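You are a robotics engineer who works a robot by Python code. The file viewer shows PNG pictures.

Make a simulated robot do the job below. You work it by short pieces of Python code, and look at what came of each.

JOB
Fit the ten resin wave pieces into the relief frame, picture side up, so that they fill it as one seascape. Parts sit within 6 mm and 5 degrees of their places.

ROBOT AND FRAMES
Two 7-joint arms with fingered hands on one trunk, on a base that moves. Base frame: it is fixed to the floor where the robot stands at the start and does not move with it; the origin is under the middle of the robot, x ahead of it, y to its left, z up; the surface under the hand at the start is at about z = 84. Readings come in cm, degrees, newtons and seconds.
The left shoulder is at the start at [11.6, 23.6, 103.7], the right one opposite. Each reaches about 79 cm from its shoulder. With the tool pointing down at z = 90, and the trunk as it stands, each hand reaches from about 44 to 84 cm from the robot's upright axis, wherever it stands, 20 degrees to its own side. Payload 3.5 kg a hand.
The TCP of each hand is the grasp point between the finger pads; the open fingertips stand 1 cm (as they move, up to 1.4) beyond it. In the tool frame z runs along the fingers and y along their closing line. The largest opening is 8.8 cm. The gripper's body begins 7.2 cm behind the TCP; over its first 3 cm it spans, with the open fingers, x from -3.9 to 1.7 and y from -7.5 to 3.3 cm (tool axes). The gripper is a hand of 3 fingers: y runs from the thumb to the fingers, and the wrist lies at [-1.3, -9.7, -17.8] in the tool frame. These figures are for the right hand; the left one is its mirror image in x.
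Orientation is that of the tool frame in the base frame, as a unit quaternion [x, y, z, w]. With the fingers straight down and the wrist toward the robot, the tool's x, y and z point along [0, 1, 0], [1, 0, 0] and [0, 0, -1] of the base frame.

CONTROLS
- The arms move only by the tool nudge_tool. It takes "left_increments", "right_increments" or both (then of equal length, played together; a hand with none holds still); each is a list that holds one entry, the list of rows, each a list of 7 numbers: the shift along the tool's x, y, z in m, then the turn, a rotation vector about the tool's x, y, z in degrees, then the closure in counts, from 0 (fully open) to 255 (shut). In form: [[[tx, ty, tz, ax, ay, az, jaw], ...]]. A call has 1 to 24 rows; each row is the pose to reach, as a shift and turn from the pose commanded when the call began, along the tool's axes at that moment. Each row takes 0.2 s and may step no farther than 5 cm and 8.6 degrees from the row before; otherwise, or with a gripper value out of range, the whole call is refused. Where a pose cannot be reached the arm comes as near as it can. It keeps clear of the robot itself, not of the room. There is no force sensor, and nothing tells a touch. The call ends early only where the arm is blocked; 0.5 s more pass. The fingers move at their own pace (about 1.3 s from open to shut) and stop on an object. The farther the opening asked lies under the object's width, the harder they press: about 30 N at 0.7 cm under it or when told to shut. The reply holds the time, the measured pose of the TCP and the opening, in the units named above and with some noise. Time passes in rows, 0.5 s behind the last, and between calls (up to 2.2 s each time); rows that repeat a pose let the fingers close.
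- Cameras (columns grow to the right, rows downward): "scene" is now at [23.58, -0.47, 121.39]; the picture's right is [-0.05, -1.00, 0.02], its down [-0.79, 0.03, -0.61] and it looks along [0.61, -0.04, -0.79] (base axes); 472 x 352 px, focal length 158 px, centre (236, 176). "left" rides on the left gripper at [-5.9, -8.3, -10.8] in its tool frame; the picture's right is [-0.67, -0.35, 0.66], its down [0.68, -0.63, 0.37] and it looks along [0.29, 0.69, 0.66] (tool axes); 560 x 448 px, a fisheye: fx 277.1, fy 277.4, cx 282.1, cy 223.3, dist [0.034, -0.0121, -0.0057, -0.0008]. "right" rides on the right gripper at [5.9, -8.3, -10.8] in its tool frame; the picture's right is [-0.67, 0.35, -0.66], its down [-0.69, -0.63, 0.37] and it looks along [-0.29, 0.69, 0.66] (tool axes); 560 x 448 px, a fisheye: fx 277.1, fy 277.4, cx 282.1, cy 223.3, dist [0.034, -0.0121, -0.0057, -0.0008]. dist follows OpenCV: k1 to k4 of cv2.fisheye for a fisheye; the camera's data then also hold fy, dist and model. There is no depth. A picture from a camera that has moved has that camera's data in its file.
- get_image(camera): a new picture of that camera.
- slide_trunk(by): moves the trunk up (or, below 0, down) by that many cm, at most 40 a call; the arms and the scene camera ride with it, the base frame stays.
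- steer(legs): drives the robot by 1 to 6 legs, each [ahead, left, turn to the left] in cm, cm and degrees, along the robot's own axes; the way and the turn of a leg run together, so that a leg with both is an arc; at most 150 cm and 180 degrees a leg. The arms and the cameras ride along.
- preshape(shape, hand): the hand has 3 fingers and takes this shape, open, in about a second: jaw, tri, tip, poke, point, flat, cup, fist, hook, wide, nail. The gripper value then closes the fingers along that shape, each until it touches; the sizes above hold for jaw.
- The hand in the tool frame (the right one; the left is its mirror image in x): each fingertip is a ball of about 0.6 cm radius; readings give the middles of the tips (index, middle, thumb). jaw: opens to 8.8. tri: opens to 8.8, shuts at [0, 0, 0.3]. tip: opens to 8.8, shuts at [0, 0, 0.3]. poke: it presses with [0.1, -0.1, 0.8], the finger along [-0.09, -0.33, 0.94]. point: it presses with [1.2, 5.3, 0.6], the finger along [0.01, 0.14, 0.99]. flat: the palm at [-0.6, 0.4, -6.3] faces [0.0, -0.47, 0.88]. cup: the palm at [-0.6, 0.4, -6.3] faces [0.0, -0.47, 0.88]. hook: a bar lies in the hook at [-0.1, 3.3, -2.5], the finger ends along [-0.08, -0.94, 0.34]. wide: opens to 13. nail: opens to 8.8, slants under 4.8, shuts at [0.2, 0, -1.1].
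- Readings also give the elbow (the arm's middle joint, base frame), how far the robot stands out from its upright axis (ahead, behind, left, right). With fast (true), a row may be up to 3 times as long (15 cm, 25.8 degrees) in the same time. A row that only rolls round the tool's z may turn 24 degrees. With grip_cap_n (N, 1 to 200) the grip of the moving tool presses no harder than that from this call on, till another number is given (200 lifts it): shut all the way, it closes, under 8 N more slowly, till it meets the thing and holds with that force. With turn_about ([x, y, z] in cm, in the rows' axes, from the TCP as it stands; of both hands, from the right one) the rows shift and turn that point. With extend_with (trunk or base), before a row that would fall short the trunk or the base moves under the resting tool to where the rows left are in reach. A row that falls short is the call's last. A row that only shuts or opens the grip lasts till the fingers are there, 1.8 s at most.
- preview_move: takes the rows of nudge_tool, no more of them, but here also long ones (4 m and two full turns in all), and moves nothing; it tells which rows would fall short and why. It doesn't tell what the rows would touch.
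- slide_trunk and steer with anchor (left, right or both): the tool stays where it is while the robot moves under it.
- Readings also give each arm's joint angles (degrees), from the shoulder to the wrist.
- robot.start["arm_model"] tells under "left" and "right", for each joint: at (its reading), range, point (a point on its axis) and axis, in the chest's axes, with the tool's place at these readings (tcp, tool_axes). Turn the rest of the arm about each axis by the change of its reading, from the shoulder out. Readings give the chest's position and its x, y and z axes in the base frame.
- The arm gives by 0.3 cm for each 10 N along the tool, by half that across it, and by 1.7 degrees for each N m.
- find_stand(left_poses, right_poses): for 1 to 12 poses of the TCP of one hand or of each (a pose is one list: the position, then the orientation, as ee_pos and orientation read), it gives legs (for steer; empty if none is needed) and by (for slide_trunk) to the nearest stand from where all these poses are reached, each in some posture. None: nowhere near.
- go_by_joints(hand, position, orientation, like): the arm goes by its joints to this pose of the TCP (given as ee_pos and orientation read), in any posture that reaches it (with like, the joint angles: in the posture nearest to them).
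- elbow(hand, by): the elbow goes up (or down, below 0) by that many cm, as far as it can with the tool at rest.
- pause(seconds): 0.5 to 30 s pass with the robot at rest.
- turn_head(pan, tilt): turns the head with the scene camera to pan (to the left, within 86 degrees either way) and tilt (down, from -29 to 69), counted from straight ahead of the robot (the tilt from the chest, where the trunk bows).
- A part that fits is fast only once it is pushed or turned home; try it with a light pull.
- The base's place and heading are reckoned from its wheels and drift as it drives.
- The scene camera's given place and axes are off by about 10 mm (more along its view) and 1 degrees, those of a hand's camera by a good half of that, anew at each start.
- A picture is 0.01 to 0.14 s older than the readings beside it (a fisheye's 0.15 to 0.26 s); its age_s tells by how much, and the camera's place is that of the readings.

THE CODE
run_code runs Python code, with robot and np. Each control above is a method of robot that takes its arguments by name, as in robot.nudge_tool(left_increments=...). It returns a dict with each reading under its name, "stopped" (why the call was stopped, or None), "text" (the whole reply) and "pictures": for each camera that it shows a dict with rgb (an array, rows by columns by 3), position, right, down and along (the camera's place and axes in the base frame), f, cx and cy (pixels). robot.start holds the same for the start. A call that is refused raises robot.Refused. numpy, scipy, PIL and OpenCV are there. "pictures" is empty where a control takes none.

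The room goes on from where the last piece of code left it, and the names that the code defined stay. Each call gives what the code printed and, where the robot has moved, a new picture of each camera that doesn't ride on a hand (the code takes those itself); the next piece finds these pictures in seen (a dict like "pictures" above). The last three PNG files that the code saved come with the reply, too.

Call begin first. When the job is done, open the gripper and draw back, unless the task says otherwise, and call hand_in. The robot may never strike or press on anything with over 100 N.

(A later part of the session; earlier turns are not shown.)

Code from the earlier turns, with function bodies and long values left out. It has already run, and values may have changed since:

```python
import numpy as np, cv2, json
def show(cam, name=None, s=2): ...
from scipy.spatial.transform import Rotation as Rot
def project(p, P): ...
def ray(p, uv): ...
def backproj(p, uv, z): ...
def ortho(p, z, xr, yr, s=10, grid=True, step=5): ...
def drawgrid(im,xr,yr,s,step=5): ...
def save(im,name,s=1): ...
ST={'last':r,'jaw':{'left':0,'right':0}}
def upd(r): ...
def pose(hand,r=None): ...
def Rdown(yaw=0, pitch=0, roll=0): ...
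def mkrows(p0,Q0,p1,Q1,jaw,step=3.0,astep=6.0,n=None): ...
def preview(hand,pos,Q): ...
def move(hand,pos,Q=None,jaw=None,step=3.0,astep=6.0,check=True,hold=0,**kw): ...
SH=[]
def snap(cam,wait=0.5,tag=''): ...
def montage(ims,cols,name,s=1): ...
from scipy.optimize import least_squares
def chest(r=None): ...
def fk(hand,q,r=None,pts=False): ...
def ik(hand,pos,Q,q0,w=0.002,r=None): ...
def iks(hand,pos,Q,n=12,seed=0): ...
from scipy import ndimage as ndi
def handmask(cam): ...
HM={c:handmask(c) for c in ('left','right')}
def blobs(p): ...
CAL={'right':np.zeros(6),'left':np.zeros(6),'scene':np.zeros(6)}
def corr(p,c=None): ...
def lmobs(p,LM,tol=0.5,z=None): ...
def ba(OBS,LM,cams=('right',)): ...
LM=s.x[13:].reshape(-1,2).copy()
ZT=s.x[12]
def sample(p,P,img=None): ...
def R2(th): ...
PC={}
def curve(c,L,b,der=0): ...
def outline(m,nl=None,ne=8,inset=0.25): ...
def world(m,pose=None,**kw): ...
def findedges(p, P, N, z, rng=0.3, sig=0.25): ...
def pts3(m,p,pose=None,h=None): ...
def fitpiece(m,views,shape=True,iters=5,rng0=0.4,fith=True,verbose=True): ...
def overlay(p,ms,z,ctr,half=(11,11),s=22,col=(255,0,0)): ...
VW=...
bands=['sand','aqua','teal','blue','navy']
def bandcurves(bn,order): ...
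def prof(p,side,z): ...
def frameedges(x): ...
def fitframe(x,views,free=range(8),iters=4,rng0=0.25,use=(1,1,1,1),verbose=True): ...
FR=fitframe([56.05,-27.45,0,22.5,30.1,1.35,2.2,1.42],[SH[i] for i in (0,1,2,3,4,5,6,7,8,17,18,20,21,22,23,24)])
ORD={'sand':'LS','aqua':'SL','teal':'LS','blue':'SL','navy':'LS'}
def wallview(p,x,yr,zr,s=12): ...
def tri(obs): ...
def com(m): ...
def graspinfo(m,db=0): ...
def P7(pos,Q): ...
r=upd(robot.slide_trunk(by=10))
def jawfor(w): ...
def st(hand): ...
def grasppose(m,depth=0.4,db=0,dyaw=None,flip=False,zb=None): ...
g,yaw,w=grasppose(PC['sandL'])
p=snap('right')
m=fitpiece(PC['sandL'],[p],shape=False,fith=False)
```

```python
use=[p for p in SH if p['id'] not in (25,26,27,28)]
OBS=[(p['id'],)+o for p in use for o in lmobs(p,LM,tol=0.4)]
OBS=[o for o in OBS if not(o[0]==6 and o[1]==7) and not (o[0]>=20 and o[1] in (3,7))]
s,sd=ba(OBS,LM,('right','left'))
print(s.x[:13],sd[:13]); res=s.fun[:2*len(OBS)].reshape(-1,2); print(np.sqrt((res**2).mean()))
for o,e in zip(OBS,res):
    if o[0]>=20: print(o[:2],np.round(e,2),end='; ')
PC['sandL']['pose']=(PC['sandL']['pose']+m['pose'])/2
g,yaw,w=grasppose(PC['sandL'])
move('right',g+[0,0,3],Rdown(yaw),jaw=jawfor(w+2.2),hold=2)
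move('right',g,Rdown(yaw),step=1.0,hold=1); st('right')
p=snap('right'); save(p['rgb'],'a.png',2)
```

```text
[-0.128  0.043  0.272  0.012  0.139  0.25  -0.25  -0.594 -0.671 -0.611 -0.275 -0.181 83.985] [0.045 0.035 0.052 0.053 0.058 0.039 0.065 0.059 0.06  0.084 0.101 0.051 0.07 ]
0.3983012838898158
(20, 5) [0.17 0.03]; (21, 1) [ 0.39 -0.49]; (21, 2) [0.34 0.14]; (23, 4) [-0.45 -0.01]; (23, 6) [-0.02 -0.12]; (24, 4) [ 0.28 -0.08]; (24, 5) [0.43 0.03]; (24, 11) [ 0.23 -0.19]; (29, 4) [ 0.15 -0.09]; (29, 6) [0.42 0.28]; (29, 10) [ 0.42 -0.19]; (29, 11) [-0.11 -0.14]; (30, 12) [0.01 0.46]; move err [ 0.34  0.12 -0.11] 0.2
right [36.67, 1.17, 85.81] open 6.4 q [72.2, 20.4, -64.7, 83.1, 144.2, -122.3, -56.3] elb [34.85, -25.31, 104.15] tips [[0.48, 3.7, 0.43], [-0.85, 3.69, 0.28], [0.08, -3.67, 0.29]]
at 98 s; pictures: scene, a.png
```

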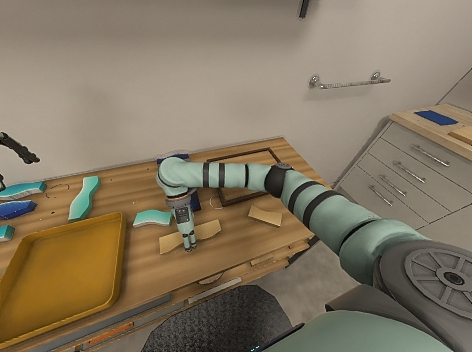

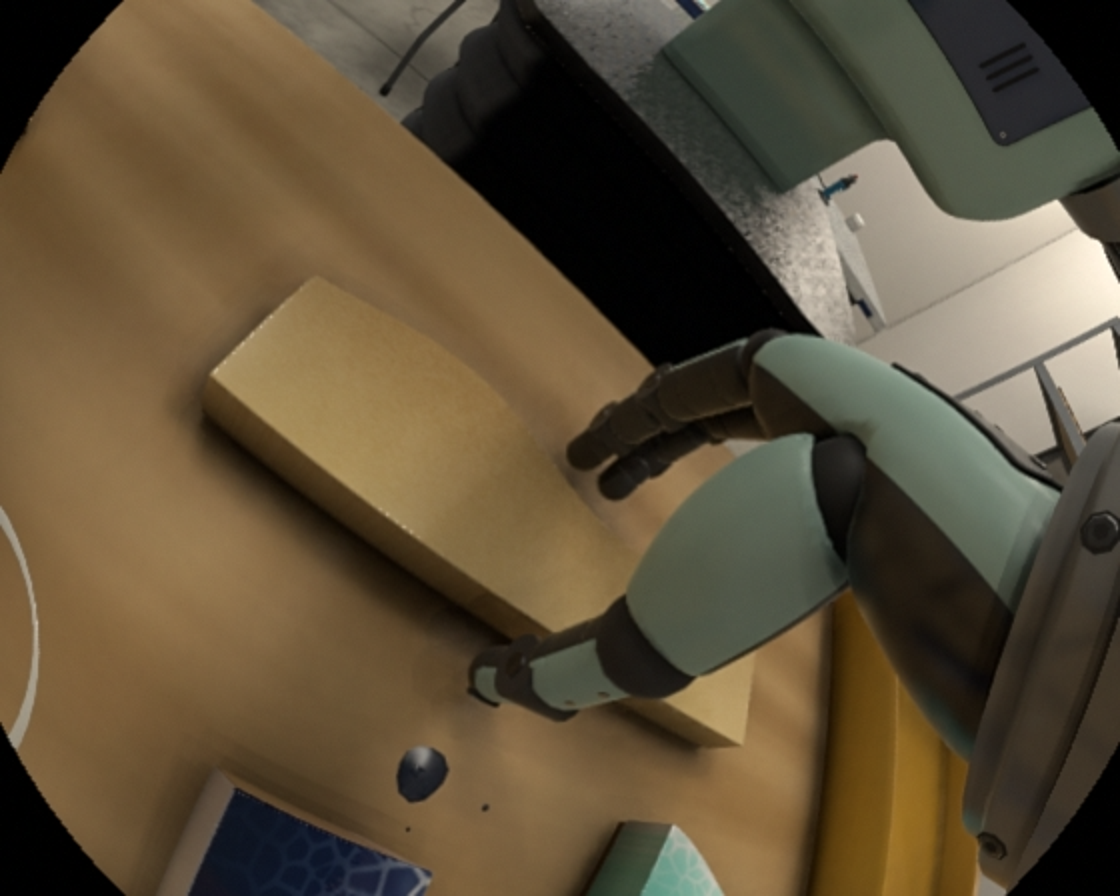

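```python
CAL['right']=s.x[:6].copy(); CAL['left']=s.x[6:12].copy(); LM=s.x[13:].reshape(-1,2).copy(); ZT=84.0
CMD={}
def sync(hand,wait=0.5):
    if wait: upd(robot.pause(seconds=wait))
    CMD[hand]=pose(hand)
def move(hand,pos=None,Q=None,jaw=None,step=3.0,astep=6.0,check=True,hold=0,rel=None,quiet=False,**kw):
    pm,Qm=pose(hand)
    if hand not in CMD or np.linalg.norm(CMD[hand][0]-pm)>0.8 or np.degrees((CMD[hand][1].inv()*Qm).magnitude())>3: CMD[hand]=(pm,Qm)
    p0,Q0=CMD[hand]
    if Q is None: Q=Q0
    if jaw is None: jaw=ST['jaw'][hand]
    pos=p0.copy() if pos is None else np.asarray(pos,float)
    if rel is not None: pos=pos+np.asarray(rel,float)
    n=max(1,int(np.ceil(np.linalg.norm(pos-p0)/step-1e-6)),int(np.ceil(np.degrees((Q0.inv()*Q).magnitude())/astep)))
    if n+hold>24:
        k=int(np.ceil(n/(22-hold)))
        for i in range(1,k):
            pi=p0+(pos-p0)*i/k; Qi=Q0*Rot.from_rotvec((Q0.inv()*Q).as_rotvec()*i/k)
            r=move(hand,pi,Qi,jaw,step,astep,check,0,**kw)
            if r.get('stopped'): return r
        return move(hand,pos,Q,jaw,step,astep,check,hold,**kw)
    rows=mkrows(p0,Q0,pos,Q,jaw,n=n); rows+= [rows[-1]]*hold
    if check:
        q=robot.preview_move(**{hand+'_increments':[rows]})
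        if 'every row is in reach' not in q['text']:
            raise RuntimeError('NOT MOVED: '+q['text'])
    ST['jaw'][hand]=jaw
    r=upd(robot.nudge_tool(**{hand+'_increments':[rows]},**kw))
    CMD[hand]=(pos,Q)
    p1,Q1=pose(hand)
    e=np.linalg.norm(p1-pos); ea=np.degrees((Q1.inv()*Q).magnitude())
    if (e>0.3 or ea>1.0) and not quiet: print('move err',np.round(p1-pos,2),round(ea,2))
    if r.get('stopped'):
        CMD.pop(hand); raise RuntimeError('stopped: '+r['text'])
    return r
sync('right'); st('right')
def drawtips(p,im,s=2):
    h=p['cam']; P,Q=pose(h,p['read'])
    for t in p['read'][h+'_fingertips']:
        X=P+Q.apply(t); c=corr(p); uv=project(c,X); rr=277*0.6/np.linalg.norm(X-c['position'])
        cv2.circle(im,(int((uv[0]+.5)*s),int((uv[1]+.5)*s)),int(rr*s),(255,0,0),1,cv2.LINE_AA)
    return im
def big(p,s=2): return cv2.resize(p['rgb'],None,fx=s,fy=s,interpolation=cv2.INTER_CUBIC)
m=fitpiece(PC['sandL'],[p],shape=False,fith=False); PC['sandL']['pose']=m['pose']
g,yaw,w=grasppose(PC['sandL']); print(g,yaw)
move('right',g,Rdown(yaw),hold=1)
move('right',jaw=jawfor(w-1.0),hold=5,grip_cap_n=15); st('right')
p0=snap('right')
move('right',rel=[0,0,4],step=0.8); st('right')
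p=snap('right'); montage([drawtips(p0,big(p0)),drawtips(p,big(p))],2,'a.png',0.85)
```

```text
right [36.64, 1.22, 85.78] open 6.4 q [72.1, 20.3, -64.7, 83.1, 144.1, -122.3, -56.3] elb [34.87, -25.29, 104.15] tips [[0.48, 3.7, 0.43], [-0.85, 3.69, 0.28], [0.08, -3.67, 0.29]]
pose [ 36.445   1.257 180.531] h 1.80 L 18.68 rms 0.40 n 89
[36.653  1.305 85.7  ] 174.3640211113659
right [36.61, 1.32, 85.65] open 3.27 q [71.9, 20.1, -64.4, 82.7, 144.1, -122.1, -56.6] elb [34.79, -25.16, 103.99] tips [[0.49, 2.23, 0.41], [-1.04, 2.17, 0.38], [-0.01, -2.67, 0.2]]
right [36.69, 1.18, 89.75] open 3.31 q [76.8, 22.5, -64.3, 85.6, 150.1, -122.4, -53.3] elb [35.92, -25.56, 106.84] tips [[0.49, 2.23, 0.41], [-1.04, 2.17, 0.38], [-0.01, -2.67, 0.2]]
at 104 s; pictures: scene, a.png
```

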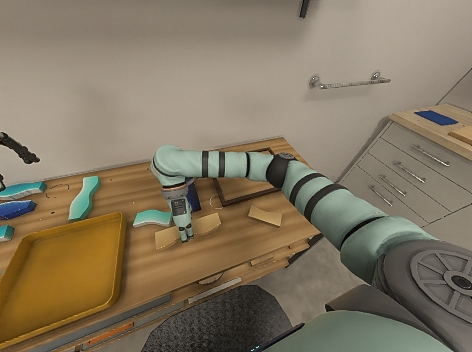

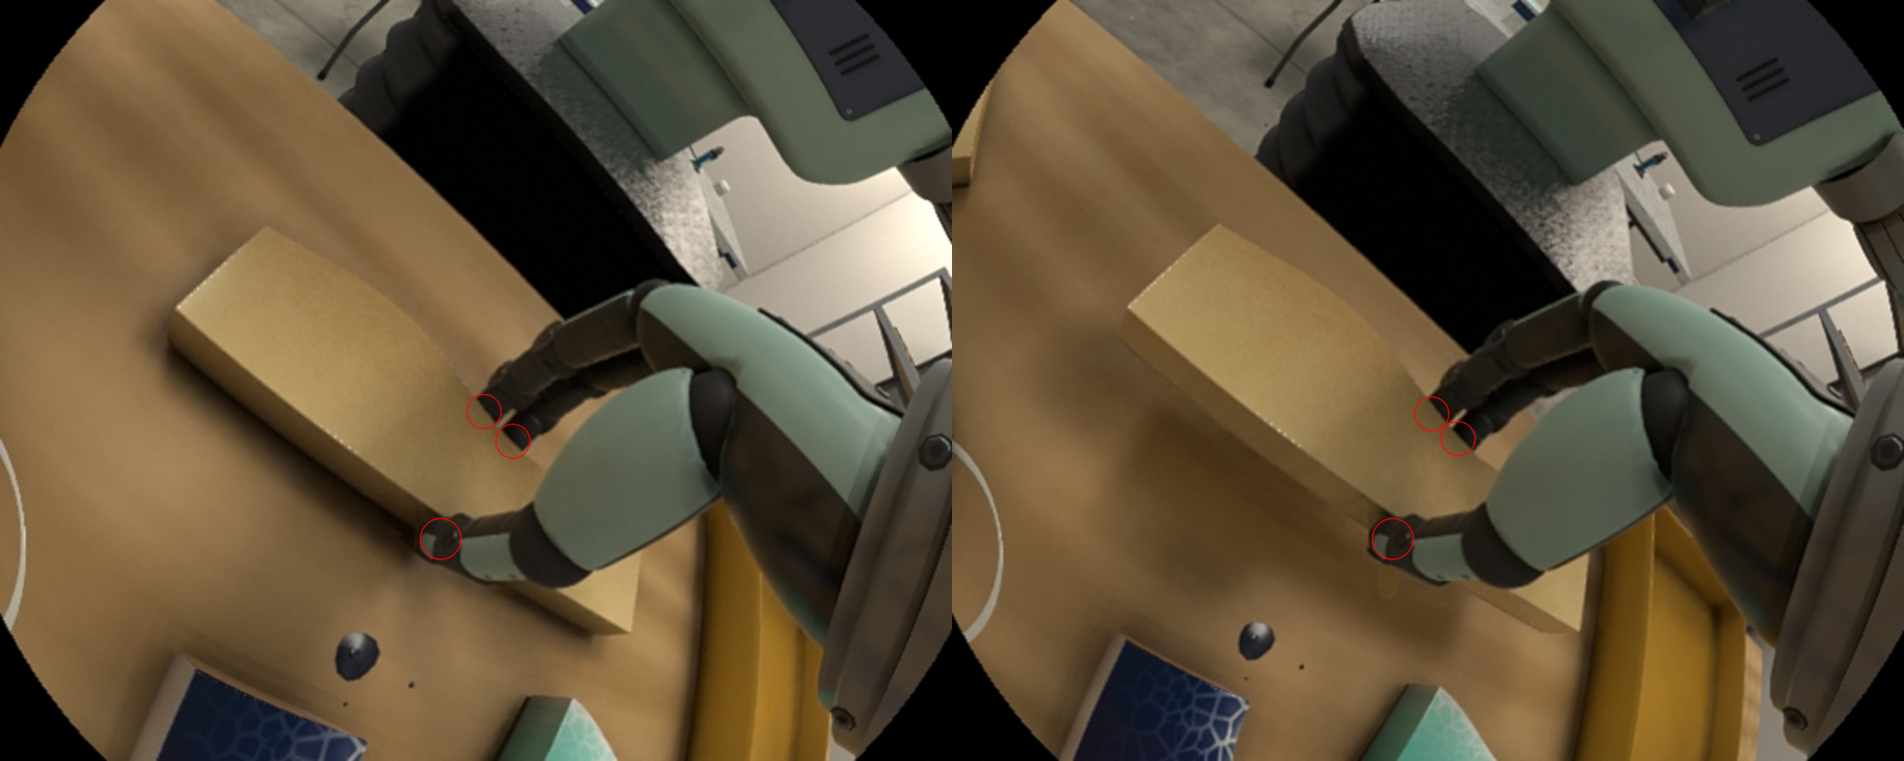

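```python
def dynmask(p):
    h=p['cam']; m=np.zeros((448,560),np.uint8); c=corr(p); P,Q=pose(h,p['read'])
    if h=='right':
        body=np.array([[300,300],[312,283],[322,268],[345,240],[372,218],[370,165],[395,160],[480,190],[530,230],[560,200],[560,448],[474,448],[476,383],[422,298],[350,343],[322,350],[298,335]])
        kn=[[(318,206,13),(378,184,19)],[(335,215,13),(378,200,15)],[(282,335,18),(318,320,25)]]
    else:
        body=np.array([[275,300],[266,280],[250,255],[222,236],[205,226],[208,175],[180,170],[85,205],[45,218],[0,198],[0,448],[112,448],[128,385],[155,295],[215,335],[255,345],[280,330]])
        kn=[[(255,205,13),(198,192,19)],[(240,218,13),(198,205,15)],[(290,330,18),(258,315,25)]]
    cv2.fillPoly(m,[body.astype(np.int32)],1)
    for t,k in zip(p['read'][h+'_fingertips'],kn):
        X=P+Q.apply(t); uv=project(c,X); rr=277*0.6/np.linalg.norm(X-c['position'])+5
        ch=[(uv[0],uv[1],rr)]+k
        for a,b in zip(ch[:-1],ch[1:]):
            for f in np.linspace(0,1,12):
                q=np.array(a)*(1-f)+np.array(b)*f; cv2.circle(m,(int(q[0]),int(q[1])),int(q[2]),1,-1)
    yy,xx=np.mgrid[:448,:560]; m[(xx-282)**2+(yy-223)**2>300**2]=1
    return m>0
_snap=snap
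def snap(cam,wait=0.5,tag=''):
    p=_snap(cam,wait,tag)
    if cam!='scene': p['mask']=dynmask(p)
    return p
def T6(m,z=None): return np.r_[m['pose'][:2],ZT if z is None else z], Rot.from_euler('z',m['pose'][2],degrees=True)
def fit6(m,views,T,iters=7,rng0=0.6,pri=(0.3,0.1),inhand=False,verbose=True):
    # T=(pos of bottom origin,Rot) in world (or in the tool frame if inhand)
    cams=[corr(v) for v in views]; P,N=outline(m,nl=int(m['L']/0.3),ne=12); n0=len(P)
    N3=np.c_[N,np.zeros(n0)]; top=np.c_[P,np.full(n0,m['h'])]; bot=np.c_[P,np.zeros(n0)]
    def W(x,p):
        t=T[0]+x[:3]; R=T[1]*Rot.from_rotvec(np.radians(x[3:]))
        if inhand:
            hp,hQ=pose(p['cam'],p['read']); return hp+hQ.apply(t),hQ*R
        return t,R
    x=np.zeros(6)
    for it in range(iters):
        rng=max(0.12,rng0*0.7**it); ob=[]
        for p in cams:
            t,R=W(x,p); cl=R.inv().apply(p['position']-t); dd=((cl[:2]-P)*N).sum(1); sp=dd*m['h']/cl[2]
            e,n,w=findedges2(p,R.apply(top)+t,R.apply(N3),rng); ob.append((p,top,e,n,w*np.where(dd>0,(sp>0.25)*0.7,1)))
            e,n,w=findedges2(p,R.apply(bot)+t,R.apply(N3),rng); ob.append((p,bot,e,n,w*(sp>0.25)*0.6))
        def f(x):
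            r=[]
            for p,X,e,n,w in ob:
                t,R=W(x,p); k=w>0
                if k.any(): r.append(((project(p,R.apply(X[k])+t)-e[k])*n[k]).sum(1)*w[k])
            return np.r_[np.concatenate(r),x[:3]*pri[0],x[3:]*pri[1]]
        s=least_squares(f,x,loss='cauchy' if it>1 else 'soft_l1',f_scale=0.7); x=s.x
    t=T[0]+x[:3]; R=T[1]*Rot.from_rotvec(np.radians(x[3:]))
    if verbose: print('fit6 d',x,'rms %.2f med %.2f n %d'%(np.sqrt(np.mean(s.fun**2)),np.median(np.abs(s.fun)),len(s.fun)-6),'sd',np.sqrt(np.diag(np.linalg.inv(s.jac.T@s.jac))))
    return t,R
def findedges2(p,P,N,rng,thr=3.0,W=14):
    uv=project(p,P); uvn=project(p,P+N*0.05); uvt=project(p,P+np.cross([0,0,1],N)*0.05)
    t=uvt-uv; t/=np.linalg.norm(t,axis=1,keepdims=True)+1e-9; n=np.c_[t[:,1],-t[:,0]]
    sc=((uvn-uv)*n).sum(1)/0.05; n*=np.sign(sc)[:,None]; sc=np.maximum(np.abs(sc),1e-3)
    ss=np.arange(-W,W+.01,0.25); img=cv2.GaussianBlur(p['rgb'].astype(np.float32),(0,0),0.6); prof=0
    for dt in (-3,-1.5,0,1.5,3):
        q=uv[:,None]+ss[None,:,None]*n[:,None]+dt*t[:,None]
        prof=prof+cv2.remap(img,q[...,0].astype(np.float32),q[...,1].astype(np.float32),cv2.INTER_LINEAR)/5
    g=np.linalg.norm(ndi.gaussian_filter1d(prof,2,axis=1,order=1),axis=2)*4
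    rp=np.maximum(rng*sc,1.8)[:,None]
    w=np.exp(-0.5*(ss[None]/rp/0.8)**2)*(np.abs(ss[None])<rp)
    pk=np.zeros_like(g,bool); pk[:,1:-1]=(g[:,1:-1]>=g[:,:-2])&(g[:,1:-1]>=g[:,2:])
    scv=np.sqrt(g)*w*pk; k=np.clip(scv.argmax(1),1,len(ss)-2); i=np.arange(len(P))
    den=g[i,k-1]-2*g[i,k]+g[i,k+1]; sub=np.clip(0.5*(g[i,k-1]-g[i,k+1])/np.where(den==0,1,den),-.5,.5)
    e=uv+(ss[k]+sub*0.25)[:,None]*n; Hh,Ww=p['rgb'].shape[:2]
    ok=(scv[i,k]>0)&(g[i,k]>thr)&(uv[:,0]>4)&(uv[:,0]<Ww-5)&(uv[:,1]>4)&(uv[:,1]<Hh-5)&(sc>2.0)
    if p['cam']!='scene':
        hm=p.get('mask',HM[p['cam']])
        for a in (uv,e): ok&=~hm[np.clip(a[:,1],0,447).astype(int),np.clip(a[:,0],0,559).astype(int)]
    return e,n,ok*np.minimum(1,g[i,k]/8)
def draw6(p,im,m,T,s=2,col=(255,0,0),bottom=True):
    P,N=outline(m,nl=50,inset=0); c=corr(p); cl=T[1].inv().apply(c['position']-T[0]); vis=((cl[:2]-P)*N).sum(1)>0
    uv=(project(c,T[1].apply(np.c_[P,np.full(len(P),m['h'])])+T[0])+.5)*s-.5
    if uv.min()>-2000: cv2.polylines(im,[np.round(uv*16).astype(np.int32)],True,col,1,cv2.LINE_AA,4)
    if bottom:
        uv=(project(c,T[1].apply(np.c_[P,np.zeros(len(P))])+T[0])+.5)*s-.5
        for i in range(len(P)-1):
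            if vis[i] and vis[i+1] and uv[i:i+2].min()>-2000: cv2.line(im,tuple(np.round(uv[i]*16).astype(int)),tuple(np.round(uv[i+1]*16).astype(int)),(0,255,255),1,cv2.LINE_AA,4)
    return im
def tool2w(hand,Ti,read=None):
    hp,hQ=pose(hand,read); return hp+hQ.apply(Ti[0]),hQ*Ti[1]
def w2tool(hand,T,read=None):
    hp,hQ=pose(hand,read); return hQ.inv().apply(T[0]-hp),hQ.inv()*T[1]
def fmt(T): return f"{np.round(T[0],2)} zyx {np.round(T[1].as_euler('ZYX',degrees=True),2)}"
p['mask']=dynmask(p); p0['mask']=dynmask(p0)
m=PC['sandL']
T0=fit6(m,[p0],T6(m),rng0=0.7,iters=9); print(fmt(T0))
Ti=fit6(m,[p],w2tool('right',T0,p0['read']),inhand=True,rng0=0.4); print(fmt(tool2w('right',Ti,p['read'])))
a=draw6(p0,big(p0),m,T0); b=draw6(p,big(p),m,tool2w('right',Ti,p['read']))
mk=cv2.resize(p['mask'].astype(np.uint8),None,fx=2,fy=2)>0; b[mk]=b[mk]*0.6
montage([a,b],2,'a.png',0.85)
```

```text
fit6 d [-0.054 -0.071 -0.247 -1.529 -1.237 -1.423] rms 0.32 med 0.13 n 137 sd [0.036 0.021 0.038 0.376 0.477 0.222]
[36.39  1.19 83.75] zyx [179.12  -1.26  -1.51]
fit6 d [-0.019  0.053 -0.133  1.371  0.929  0.533] rms 0.28 med 0.07 n 132 sd [0.023 0.04  0.04  0.389 0.524 0.25 ]
[36.43  1.07 87.98] zyx [179.64  -0.16   0.02]
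at 104 s; pictures: a.png
```

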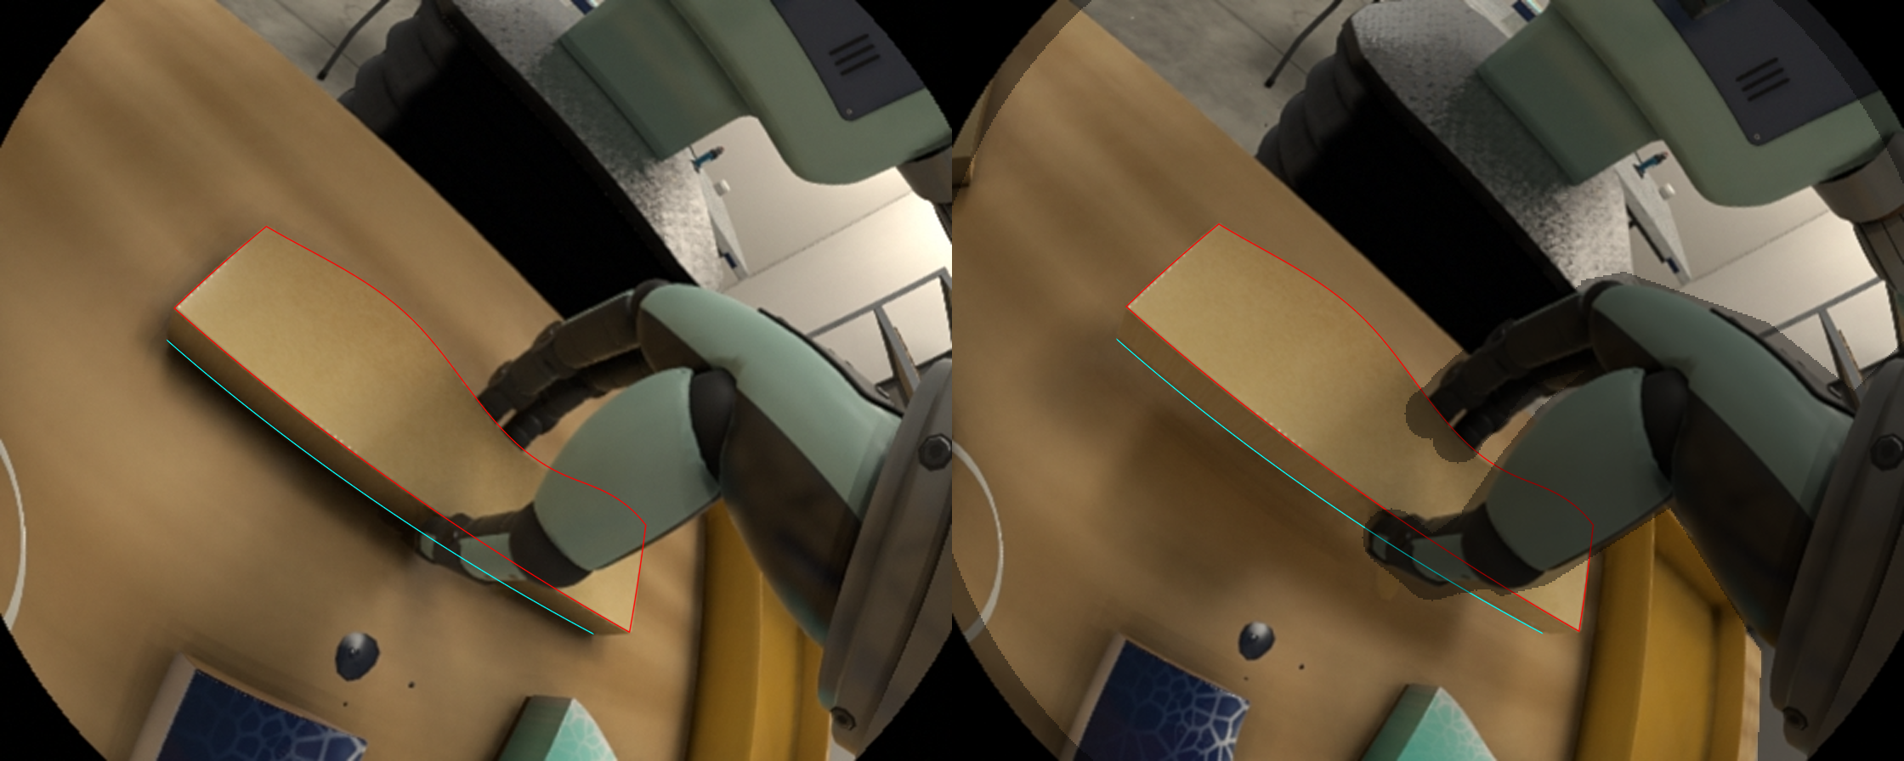

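```python
HELD={'right':('sandL',Ti)}
VW['navyL']+= [20,21,22]; VW['navyS']+=[20,21]; VW['sandS']+=[22]; VW['sandL']+=[30]; VW['aquaS']+=[21,30]
PC['sandL']['pose']=np.array([36.7,1.28,180.45])
for k in PC:
    print(k,end=' '); q=fitpiece(PC[k],[SH[i] for i in VW[k]],fith=True,rng0=0.3,iters=3,verbose=False); print('h %.2f'%q['h'],end=' ')
    PC[k]=fitpiece(PC[k],[SH[i] for i in VW[k]],fith=False,rng0=0.3,iters=3)
FR=fitframe(FR,[SH[i] for i in (0,1,2,3,4,5,6,7,8,17,18,20,21,22,23,24,29)])
def layout(gap=None):
    # returns piece origins in the frame's coordinates (a,b)
    Fs=[bandcurves(bn,ORD[bn]) for bn in bands]
    tot=sum(np.mean(G-F) for F,G,_ in Fs); gp=(FR[3]-tot)/6 if gap is None else gap
    out={}; base=-FR[3]/2
    for bn,(F,G,_) in zip(bands,Fs):
        off=base+gp-np.mean(F); base=off+np.mean(G)
        m0,m1=[PC[bn+o] for o in ORD[bn]]; sl=(FR[4]-m0['L']-m1['L'])/3
        j=((curve(m0['f'],m0['L'],-m0['L']/2)+curve(m0['g'],m0['L'],-m0['L']/2))-(curve(m1['f'],m1['L'],m1['L']/2)+curve(m1['g'],m1['L'],m1['L']/2)))/2
        out[bn+ORD[bn][0]]=np.array([off,FR[4]/2-sl-m0['L']/2]); out[bn+ORD[bn][1]]=np.array([off+j,-FR[4]/2+sl+m1['L']/2])
    return out,gp,tot
LAY,gp,tot=layout(); print(LAY,gp,tot)
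move('right',rel=[0,0,5],step=2)
move('right',[44,-10,95],Rdown(90),step=2,astep=5); st('right')
move('right',[47.5,-22,92],Rdown(-5),step=2,astep=5); st('right')
p=snap('right'); Ti=fit6(PC['sandL'],[p],Ti,inhand=True,rng0=0.4); T=tool2w('right',Ti,p['read']); print(fmt(T))
save(draw6(p,big(p),PC['sandL'],T),'a.png')
```

```text
sandS h 1.74 pose [ 35.25  -24.183 -39.156] h 1.80 L 11.14 rms 0.40 n 240
sandL h 2.03 pose [ 36.713   1.253 180.216] h 1.80 L 18.71 rms 0.55 n 378
aquaS h 2.16 pose [ 45.855  12.087 -16.31 ] h 2.10 L 11.16 rms 0.40 n 415
aquaL h 2.00 pose [ 63.085  34.954 -95.002] h 2.10 L 18.61 rms 0.40 n 536
tealS h 2.35 pose [54.193 58.368 11.38 ] h 2.40 L 12.37 rms 0.20 n 165
tealL h 2.50 pose [72.67  58.533 -0.255] h 2.40 L 17.35 rms 0.27 n 366
blueL h 2.59 pose [ 64.303  59.803 179.599] h 2.70 L 19.80 rms 0.24 n 338
blueS h 2.72 pose [  35.584  -42.11  -123.62 ] h 2.70 L 9.87 rms 0.38 n 163
navyL h 2.99 pose [ 53.044  -1.446 -89.8  ] h 3.00 L 16.02 rms 0.48 n 994
navyS h 2.83 pose [ 72.677   2.865 180.438] h 3.00 L 13.48 rms 0.37 n 819
[ 56.089 -27.416  -0.038  22.441  29.93    1.345   2.203   1.473] 0.41 3205
{'sandL': array([-8.859,  5.584]), 'sandS': array([-8.559, -9.367]), 'aquaS': array([-4.798,  9.331]), 'aquaL': array([-4.49 , -5.608]), 'tealL': array([-0.084,  6.219]), 'tealS': array([-0.108, -8.711]), 'blueS': array([4.439, 9.943]), 'blueL': array([ 4.431, -4.979]), 'navyL': array([8.995, 6.811]), 'navyS': array([ 9.314, -8.081])} 0.16937751441758486 21.425175386032837
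right [44.02, -10.0, 94.91] open 3.3 q [63.1, 57.2, -48.8, 110.1, 119.9, -78.3, -9.0] elb [28.92, -43.1, 108.75] tips [[0.63, 2.23, 0.41], [-0.82, 2.13, 0.31], [0.0, -2.53, 0.24]]
right [47.5, -22.17, 91.85] open 3.28 q [56.0, 69.3, -52.9, 127.5, 71.4, -95.6, 105.2] elb [23.84, -47.97, 110.21] tips [[0.5, 2.15, 0.38], [-0.82, 2.13, 0.31], [0.0, -2.53, 0.24]]
fit6 d [ 0.067  0.115  0.223 -2.559 -2.244 -0.037] rms 0.32 med 0.15 n 123 sd [0.025 0.05  0.079 0.93  0.572 0.472]
[ 47.88 -21.96  89.86] zyx [ 0.45 -2.51 -2.14]
at 113 s; pictures: scene, a.png
```

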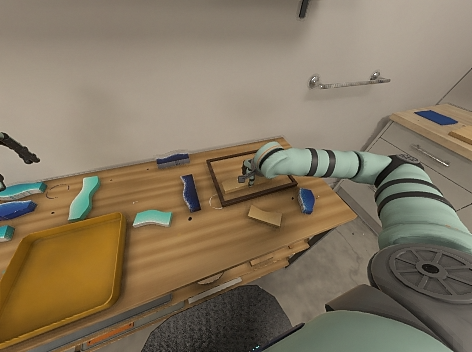

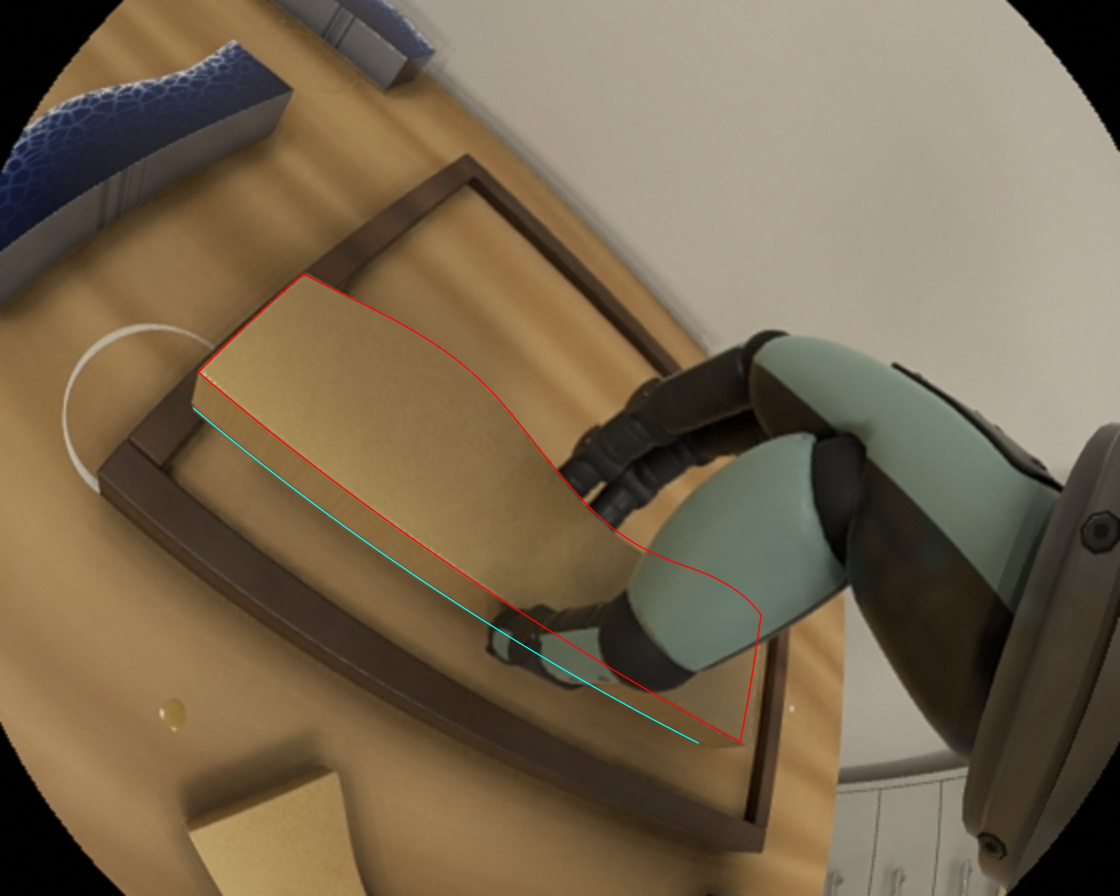

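```python
ZF=ZT+FR[7]; ZR=ZT+FR[6]
PLACED={}
def silh(p,m,T,dil=3):
    P,N=outline(m,nl=40,inset=0); c=corr(p); mk=np.zeros(p['rgb'].shape[:2],np.uint8)
    for z in np.linspace(0,m['h'],10):
        uv=project(c,T[1].apply(np.c_[P,np.full(len(P),z)])+T[0]); uv=uv[uv[:,0]>-2000]
        if len(uv)>2: cv2.fillPoly(mk,[np.round(uv).astype(np.int32)],1)
    return cv2.dilate(mk,np.ones((2*dil+1,2*dil+1),np.uint8))>0 if dil else mk>0
def masked(p,items,dil=3):
    q=dict(p); mk=p['mask'].copy()
    for m,T in items: mk|=silh(p,m,T,dil)
    q['mask']=mk; return q
def placeditems(ex=()): return [(PC[k],T6(PC[k],ZF)) for k in PLACED if k not in ex]
def target(k,da=0,db=0,dz=0,dth=0,fr=None,ab=None):
    fr=FR if fr is None else fr; ab=LAY[k] if ab is None else ab
    xy=fr[:2]+R2(fr[2])@(ab+[da,db]); return np.r_[xy,ZF+dz],Rot.from_euler('z',fr[2]+dth,degrees=True)
def toolfor(T,Ti):
    Q=T[1]*Ti[1].inv(); return T[0]-Q.apply(Ti[0]),Q
def drawframe(p,im,fr,s=2):
    c=corr(p)
    for j,(P,N,zt,zb) in enumerate(frameedges(fr)):
        for z,col in ((zt,(0,255,0)),(zb,(255,255,0))):
            k=(((c['position'][:2]-P)*N).sum(1)>0)|(z==zt)
            for uv in (project(c,np.c_[P[k],np.full(k.sum(),z)])+.5)*s-.5:
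                if uv[0]>0: cv2.circle(im,(int(round(uv[0])),int(round(uv[1]))),1,col,-1)
    return im
def look(hand='right',frame=True,rng0=0.3,name='a.png'):
    k,Ti=HELD[hand]; p=snap(hand); m=PC[k]
    Ti=fit6(m,[p],Ti,inhand=True,rng0=rng0,verbose=False); HELD[hand]=(k,Ti); T=tool2w(hand,Ti,p['read'])
    im=draw6(p,big(p),m,T); fr=FR
    if frame:
        fr=fitframe(FR,[masked(p,[(m,T)]+placeditems())],free=[0,1,2],rng0=0.25,verbose=False); drawframe(p,im,fr)
    ab=R2(-fr[2])@(T[0][:2]-fr[:2]); e=T[1].as_euler('ZYX',degrees=True)
    print(f'v{p["id"]} {k}: frame d',np.round(fr[:3]-FR[:3],2),'piece-LAY',np.round(ab-LAY[k],2),'z %.2f'%(T[0][2]-ZF),'yaw %.2f pitch %.2f roll %.2f'%(e[0]-fr[2],e[1],e[2]),'tcp-cmd',np.round(pose(hand)[0]-CMD[hand][0],2),'open',p['read'][hand+'_opening'])
    save(im,name); return p,T,fr
def goto_piece(hand,T,**kw):
    pos,Q=toolfor(T,HELD[hand][1]); return move(hand,pos,Q,**kw)
def servo(hand,Tnow,Ttgt,**kw):
    # relative correction of the commanded pose
    p0,Q0=CMD[hand]; dR=Ttgt[1]*Tnow[1].inv()
    hp,_=pose(hand); newp=Ttgt[0]+dR.apply(hp-Tnow[0])
    return move(hand,p0+(newp-hp),dR*Q0,**kw)
HELD['right']=('sandL',Ti)
goto_piece('right',target('sandL',0.35,-0.4,1.5),step=1.5)
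p,T,fr=look()
```

```text
v35 sandL: frame d [ 0.07 -0.01  0.04] piece-LAY [ 0.25 -0.63] z 1.42 yaw 0.22 pitch 0.24 roll -0.33 tcp-cmd [-0.06  0.01 -0.12] open 3.3
at 116 s; pictures: scene, a.png
```

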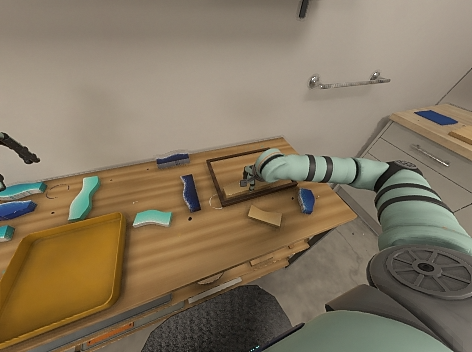

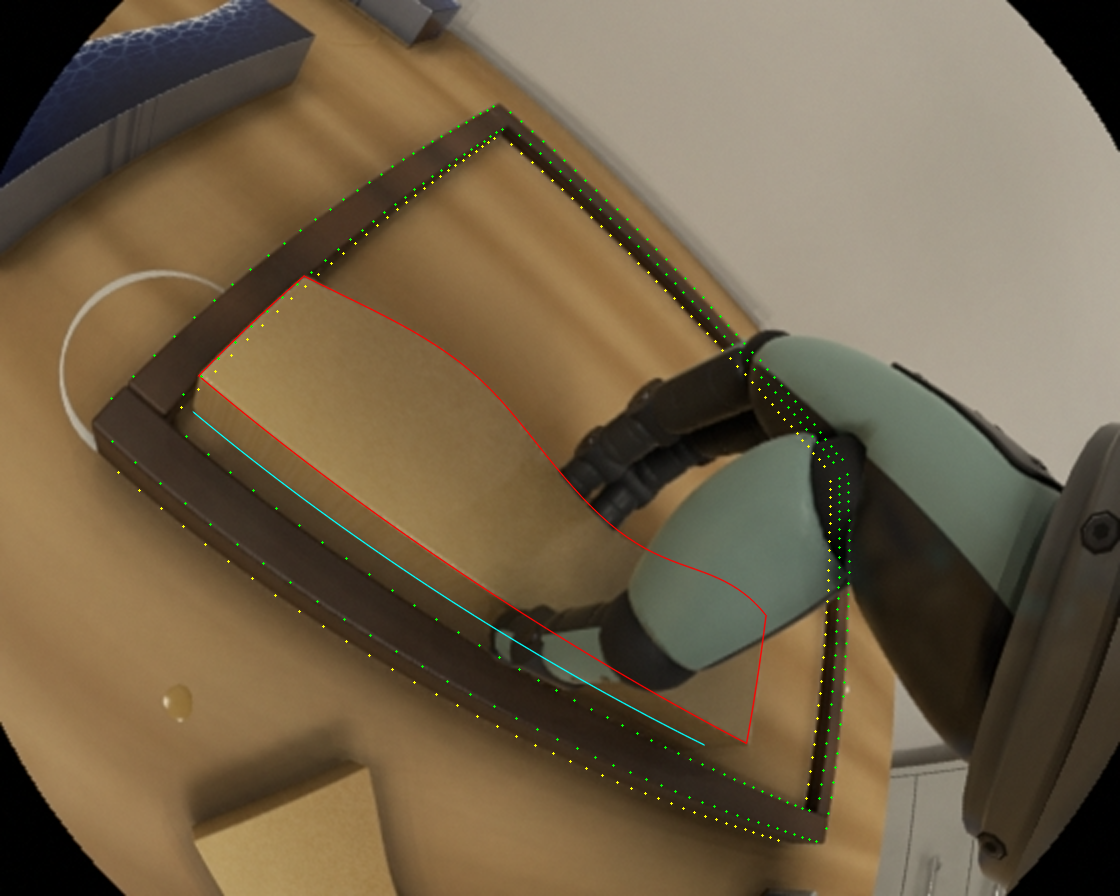

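```python
def tipsw(hand):
    P,Q=pose(hand); return P+Q.apply(ST['last'][hand+'_fingertips'])
print(tipsw('right')-[0,0,ZF])
servo('right',T,target('sandL',0.3,-0.35,0.35,fr=fr),step=0.4)
p,T,fr=look(name='a.png'); print(tipsw('right')-[0,0,ZF])
servo('right',T,target('sandL',-0.03,0.0,0.22,fr=fr),step=0.15)
p,T,fr=look(name='b.png'); print(tipsw('right')-[0,0,ZF])
```

```text
[[ 49.401 -22.183   2.951]
 [ 49.256 -23.475   2.933]
 [ 44.704 -22.219   3.24 ]]
v36 sandL: frame d [0.12 0.01 0.03] piece-LAY [ 0.24 -0.34] z 0.47 yaw 0.10 pitch -0.01 roll 0.08 tcp-cmd [-0.04  0.   -0.11] open 3.3
[[ 49.461 -21.91    1.904]
 [ 49.316 -23.202   1.875]
 [ 44.764 -21.948   2.191]]
v37 sandL: frame d [-0.01 -0.11  0.05] piece-LAY [0.33 0.2 ] z -0.01 yaw -2.63 pitch -4.19 roll -4.53 tcp-cmd [ 0.16 -0.1   0.02] open 3.3
[[ 49.511 -21.657   1.637]
 [ 49.245 -22.983   1.753]
 [ 44.707 -21.683   2.075]]
at 119 s; pictures: scene, a.png, b.png
```

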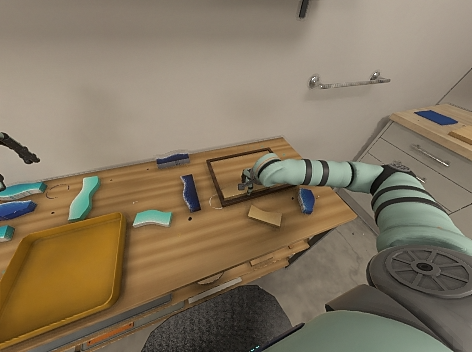

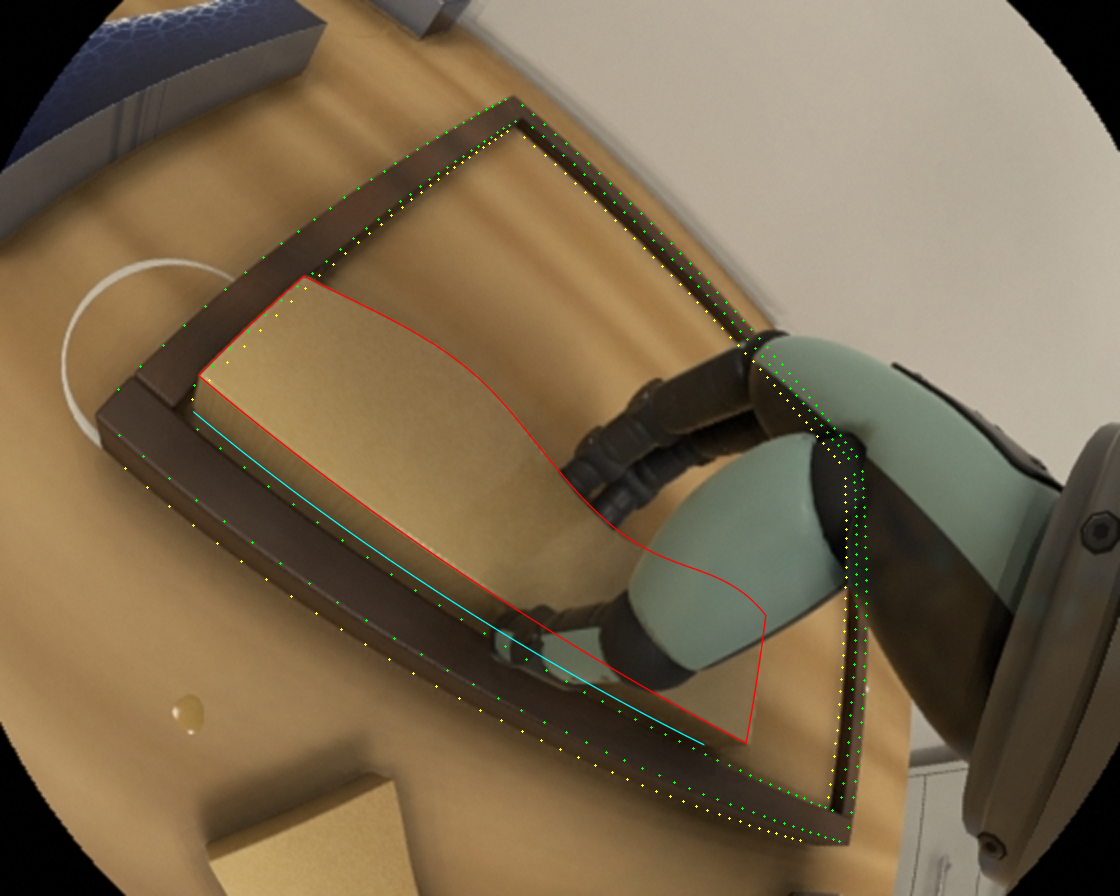

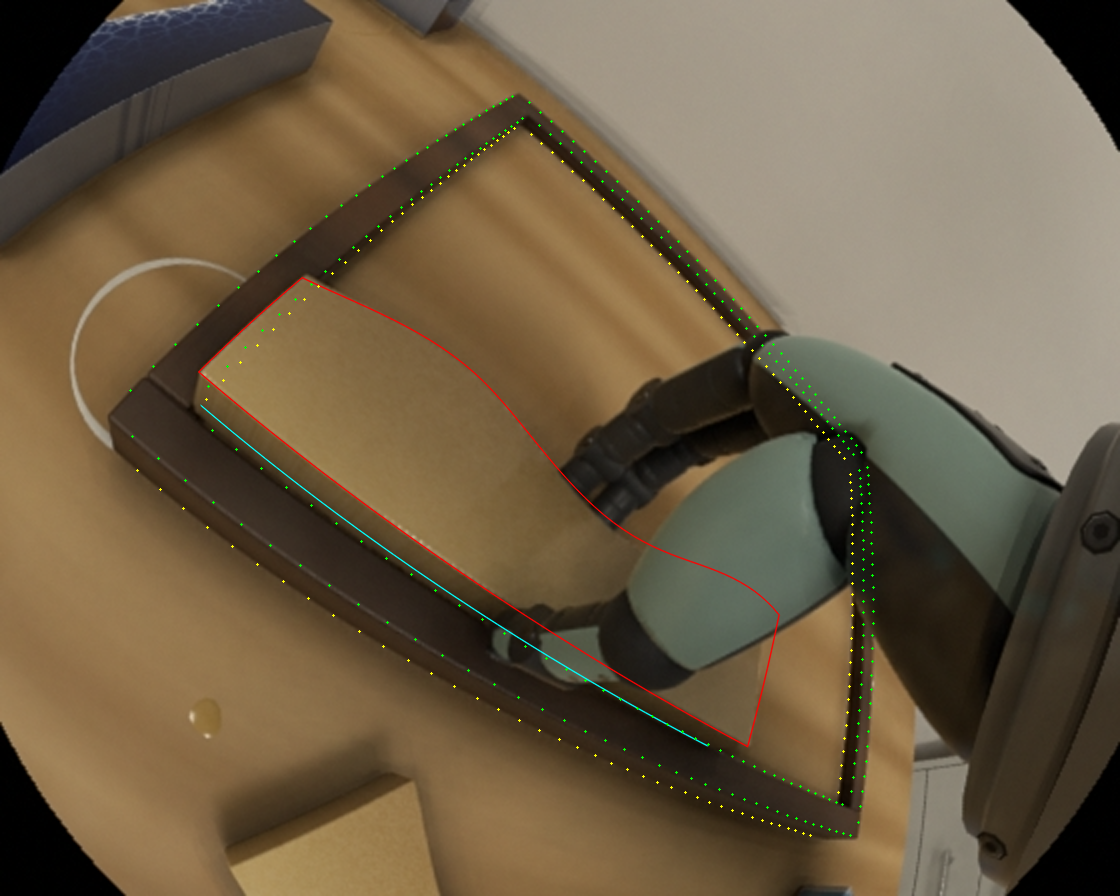

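```python
def inside_piece(m,T,X,mar=0.0):
    Y=T[1].inv().apply(X-T[0]); b=np.clip(Y[:,1],-m['L']/2,m['L']/2)
    return (np.abs(Y[:,1])<m['L']/2+mar)&(Y[:,2]<m['h']+mar)&(Y[:,2]>-0.05)&(Y[:,0]>curve(m['f'],m['L'],b)-mar)&(Y[:,0]<curve(m['g'],m['L'],b)+mar)
def occluded(p,X,items,frame=True,mar=0.12,t0=0.25):
    d=p['position']-X; d/=np.linalg.norm(d,axis=1,keepdims=True); ts=np.arange(t0,7,0.12)
    Y=(X[:,None]+ts[None,:,None]*d[:,None]).reshape(-1,3); oc=np.zeros(len(Y),bool)
    if frame:
        ab=np.abs((Y[:,:2]-FR[:2])@R2(FR[2]))
        oc|=(Y[:,2]<ZR+mar)&((ab[:,0]>FR[3]/2-mar)|(ab[:,1]>FR[4]/2-mar))&(ab[:,0]<FR[3]/2+FR[5]+mar)&(ab[:,1]<FR[4]/2+FR[5]+mar)
    for m,T in items: oc|=inside_piece(m,T,Y,mar)
    return oc.reshape(len(X),-1).any(1)
def fit6(m,views,T,iters=7,rng0=0.6,pri=(0.3,0.1),inhand=False,verbose=True,items=(),free=range(6),wbot=0.6,wvis=0.7):
    cams=[corr(v) for v in views]; P,N=outline(m,nl=int(m['L']/0.3),ne=12); n0=len(P); free=list(free)
    N3=np.c_[N,np.zeros(n0)]; top=np.c_[P,np.full(n0,m['h'])]; bot=np.c_[P,np.zeros(n0)]
    def W(x,p):
        t=T[0]+x[:3]; R=T[1]*Rot.from_rotvec(np.radians(x[3:]))
        if inhand:
            hp,hQ=pose(p['cam'],p['read']); return hp+hQ.apply(t),hQ*R
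        return t,R
    x=np.zeros(6); occ={}
    for it in range(iters):
        rng=max(0.12,rng0*0.7**it); ob=[]
        for p in cams:
            t,R=W(x,p); cl=R.inv().apply(p['position']-t); dd=((cl[:2]-P)*N).sum(1); sp=dd*m['h']/cl[2]
            if it in (0,3): occ[p['id']]=(occluded(p,R.apply(top)+t,items,mar=0.0),occluded(p,R.apply(bot)+t,items,mar=0.25))
            ot,obt=occ[p['id']]
            e,n,w=findedges2(p,R.apply(top)+t,R.apply(N3),rng); ob.append((p,top,e,n,w*np.where(dd>0,(sp>0.25)*wvis,1)*~ot))
            e,n,w=findedges2(p,R.apply(bot)+t,R.apply(N3),rng); ob.append((p,bot,e,n,w*(sp>0.25)*wbot*~obt))
        def f(y):
            xx=x.copy(); xx[free]=y; r=[]
            for p,X,e,n,w in ob:
                t,R=W(xx,p); k=w>0
                if k.any(): r.append(((project(p,R.apply(X[k])+t)-e[k])*n[k]).sum(1)*w[k])
            r=np.concatenate(r); r=np.sign(r)*0.7*np.sqrt(np.log1p((r/0.7)**2)) if it>1 else np.sign(r)*0.7*np.sqrt(2*(np.sqrt(1+(r/0.7)**2)-1))
            return np.r_[r,xx[:3]*pri[0],xx[3:]*pri[1]]
        s=least_squares(f,x[free]); x[free]=s.x
    t=T[0]+x[:3]; R=T[1]*Rot.from_rotvec(np.radians(x[3:]))
    if verbose: print('fit6 d',x,'rms %.2f med %.2f n %d'%(np.sqrt(np.mean(s.fun**2)),np.median(np.abs(s.fun)),len(s.fun)-6))
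    return t,R
def look(hand='right',frame=True,rng0=0.25,name='a.png',pri=(4,0.6),p=None,verbose=False):
    k,Ti=HELD[hand]; p=p or snap(hand); m=PC[k]
    if pri: Ti=fit6(m,[p],Ti,inhand=True,rng0=rng0,verbose=verbose,pri=pri,items=placeditems())
    HELD[hand]=(k,Ti); T=tool2w(hand,Ti,p['read'])
    im=draw6(p,big(p),m,T); fr=FR
    if frame:
        fr=fitframe(FR,[masked(p,[(m,T)]+placeditems())],free=[0,1,2],rng0=0.25,verbose=False); drawframe(p,im,fr)
        ab=R2(-fr[2])@(T[0][:2]-fr[:2]); e=T[1].as_euler('ZYX',degrees=True)
        print(f'v{p["id"]} {k}: frame d',np.round(fr[:3]-FR[:3],2),'piece-LAY',np.round(ab-LAY[k],2),'z %.2f'%(T[0][2]-ZF),'yaw %.2f pitch %.2f roll %.2f'%(e[0]-fr[2],e[1],e[2]),'tcp-cmd',np.round(pose(hand,p['read'])[0]-CMD[hand][0],2),'open',p['read'][hand+'_opening'])
    else: print(f'v{p["id"]} {k}:',fmt(T),'open',p['read'][hand+'_opening'])
    if name: save(im,name)
    return p,T,fr
HELD['right']=('sandL',Ti)
for i in (35,36,37): p,T,fr=look(p=SH[i],verbose=True)
p,T,fr=look(verbose=True)
```

```text
fit6 d [-0.25   0.049 -0.049 -0.428  0.376  0.388] rms 0.21 med 0.09 n 138
v35 sandL: frame d [ 0.07 -0.01  0.04] piece-LAY [ 0.25 -0.63] z 1.41 yaw 0.21 pitch 0.20 roll -0.35 tcp-cmd [ 0.16 -0.61  1.19] open 3.3
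fit6 d [ 0.028 -0.03  -0.1   -0.051 -0.187 -0.113] rms 0.18 med 0.08 n 134
v36 sandL: frame d [0.12 0.01 0.03] piece-LAY [ 0.24 -0.34] z 0.47 yaw 0.10 pitch -0.01 roll 0.08 tcp-cmd [ 0.22 -0.34  0.14] open 3.3
fit6 d [-0.054 -0.348  0.096 -0.059  0.96  -0.305] rms 0.25 med 0.07 n 89
v37 sandL: frame d [-0.01 -0.11  0.05] piece-LAY [-0.04  0.  ] z 0.26 yaw -0.80 pitch 1.05 roll -0.07 tcp-cmd [ 0.16 -0.1   0.02] open 3.3
fit6 d [-0.026 -0.055 -0.039  0.594  0.746  0.289] rms 0.23 med 0.09 n 90
v38 sandL: frame d [-0.01 -0.11  0.05] piece-LAY [-0.1  -0.02] z 0.30 yaw -0.50 pitch 1.80 roll 0.54 tcp-cmd [ 0.16 -0.1   0.02] open 3.3
at 119 s; pictures: scene, a.png
```

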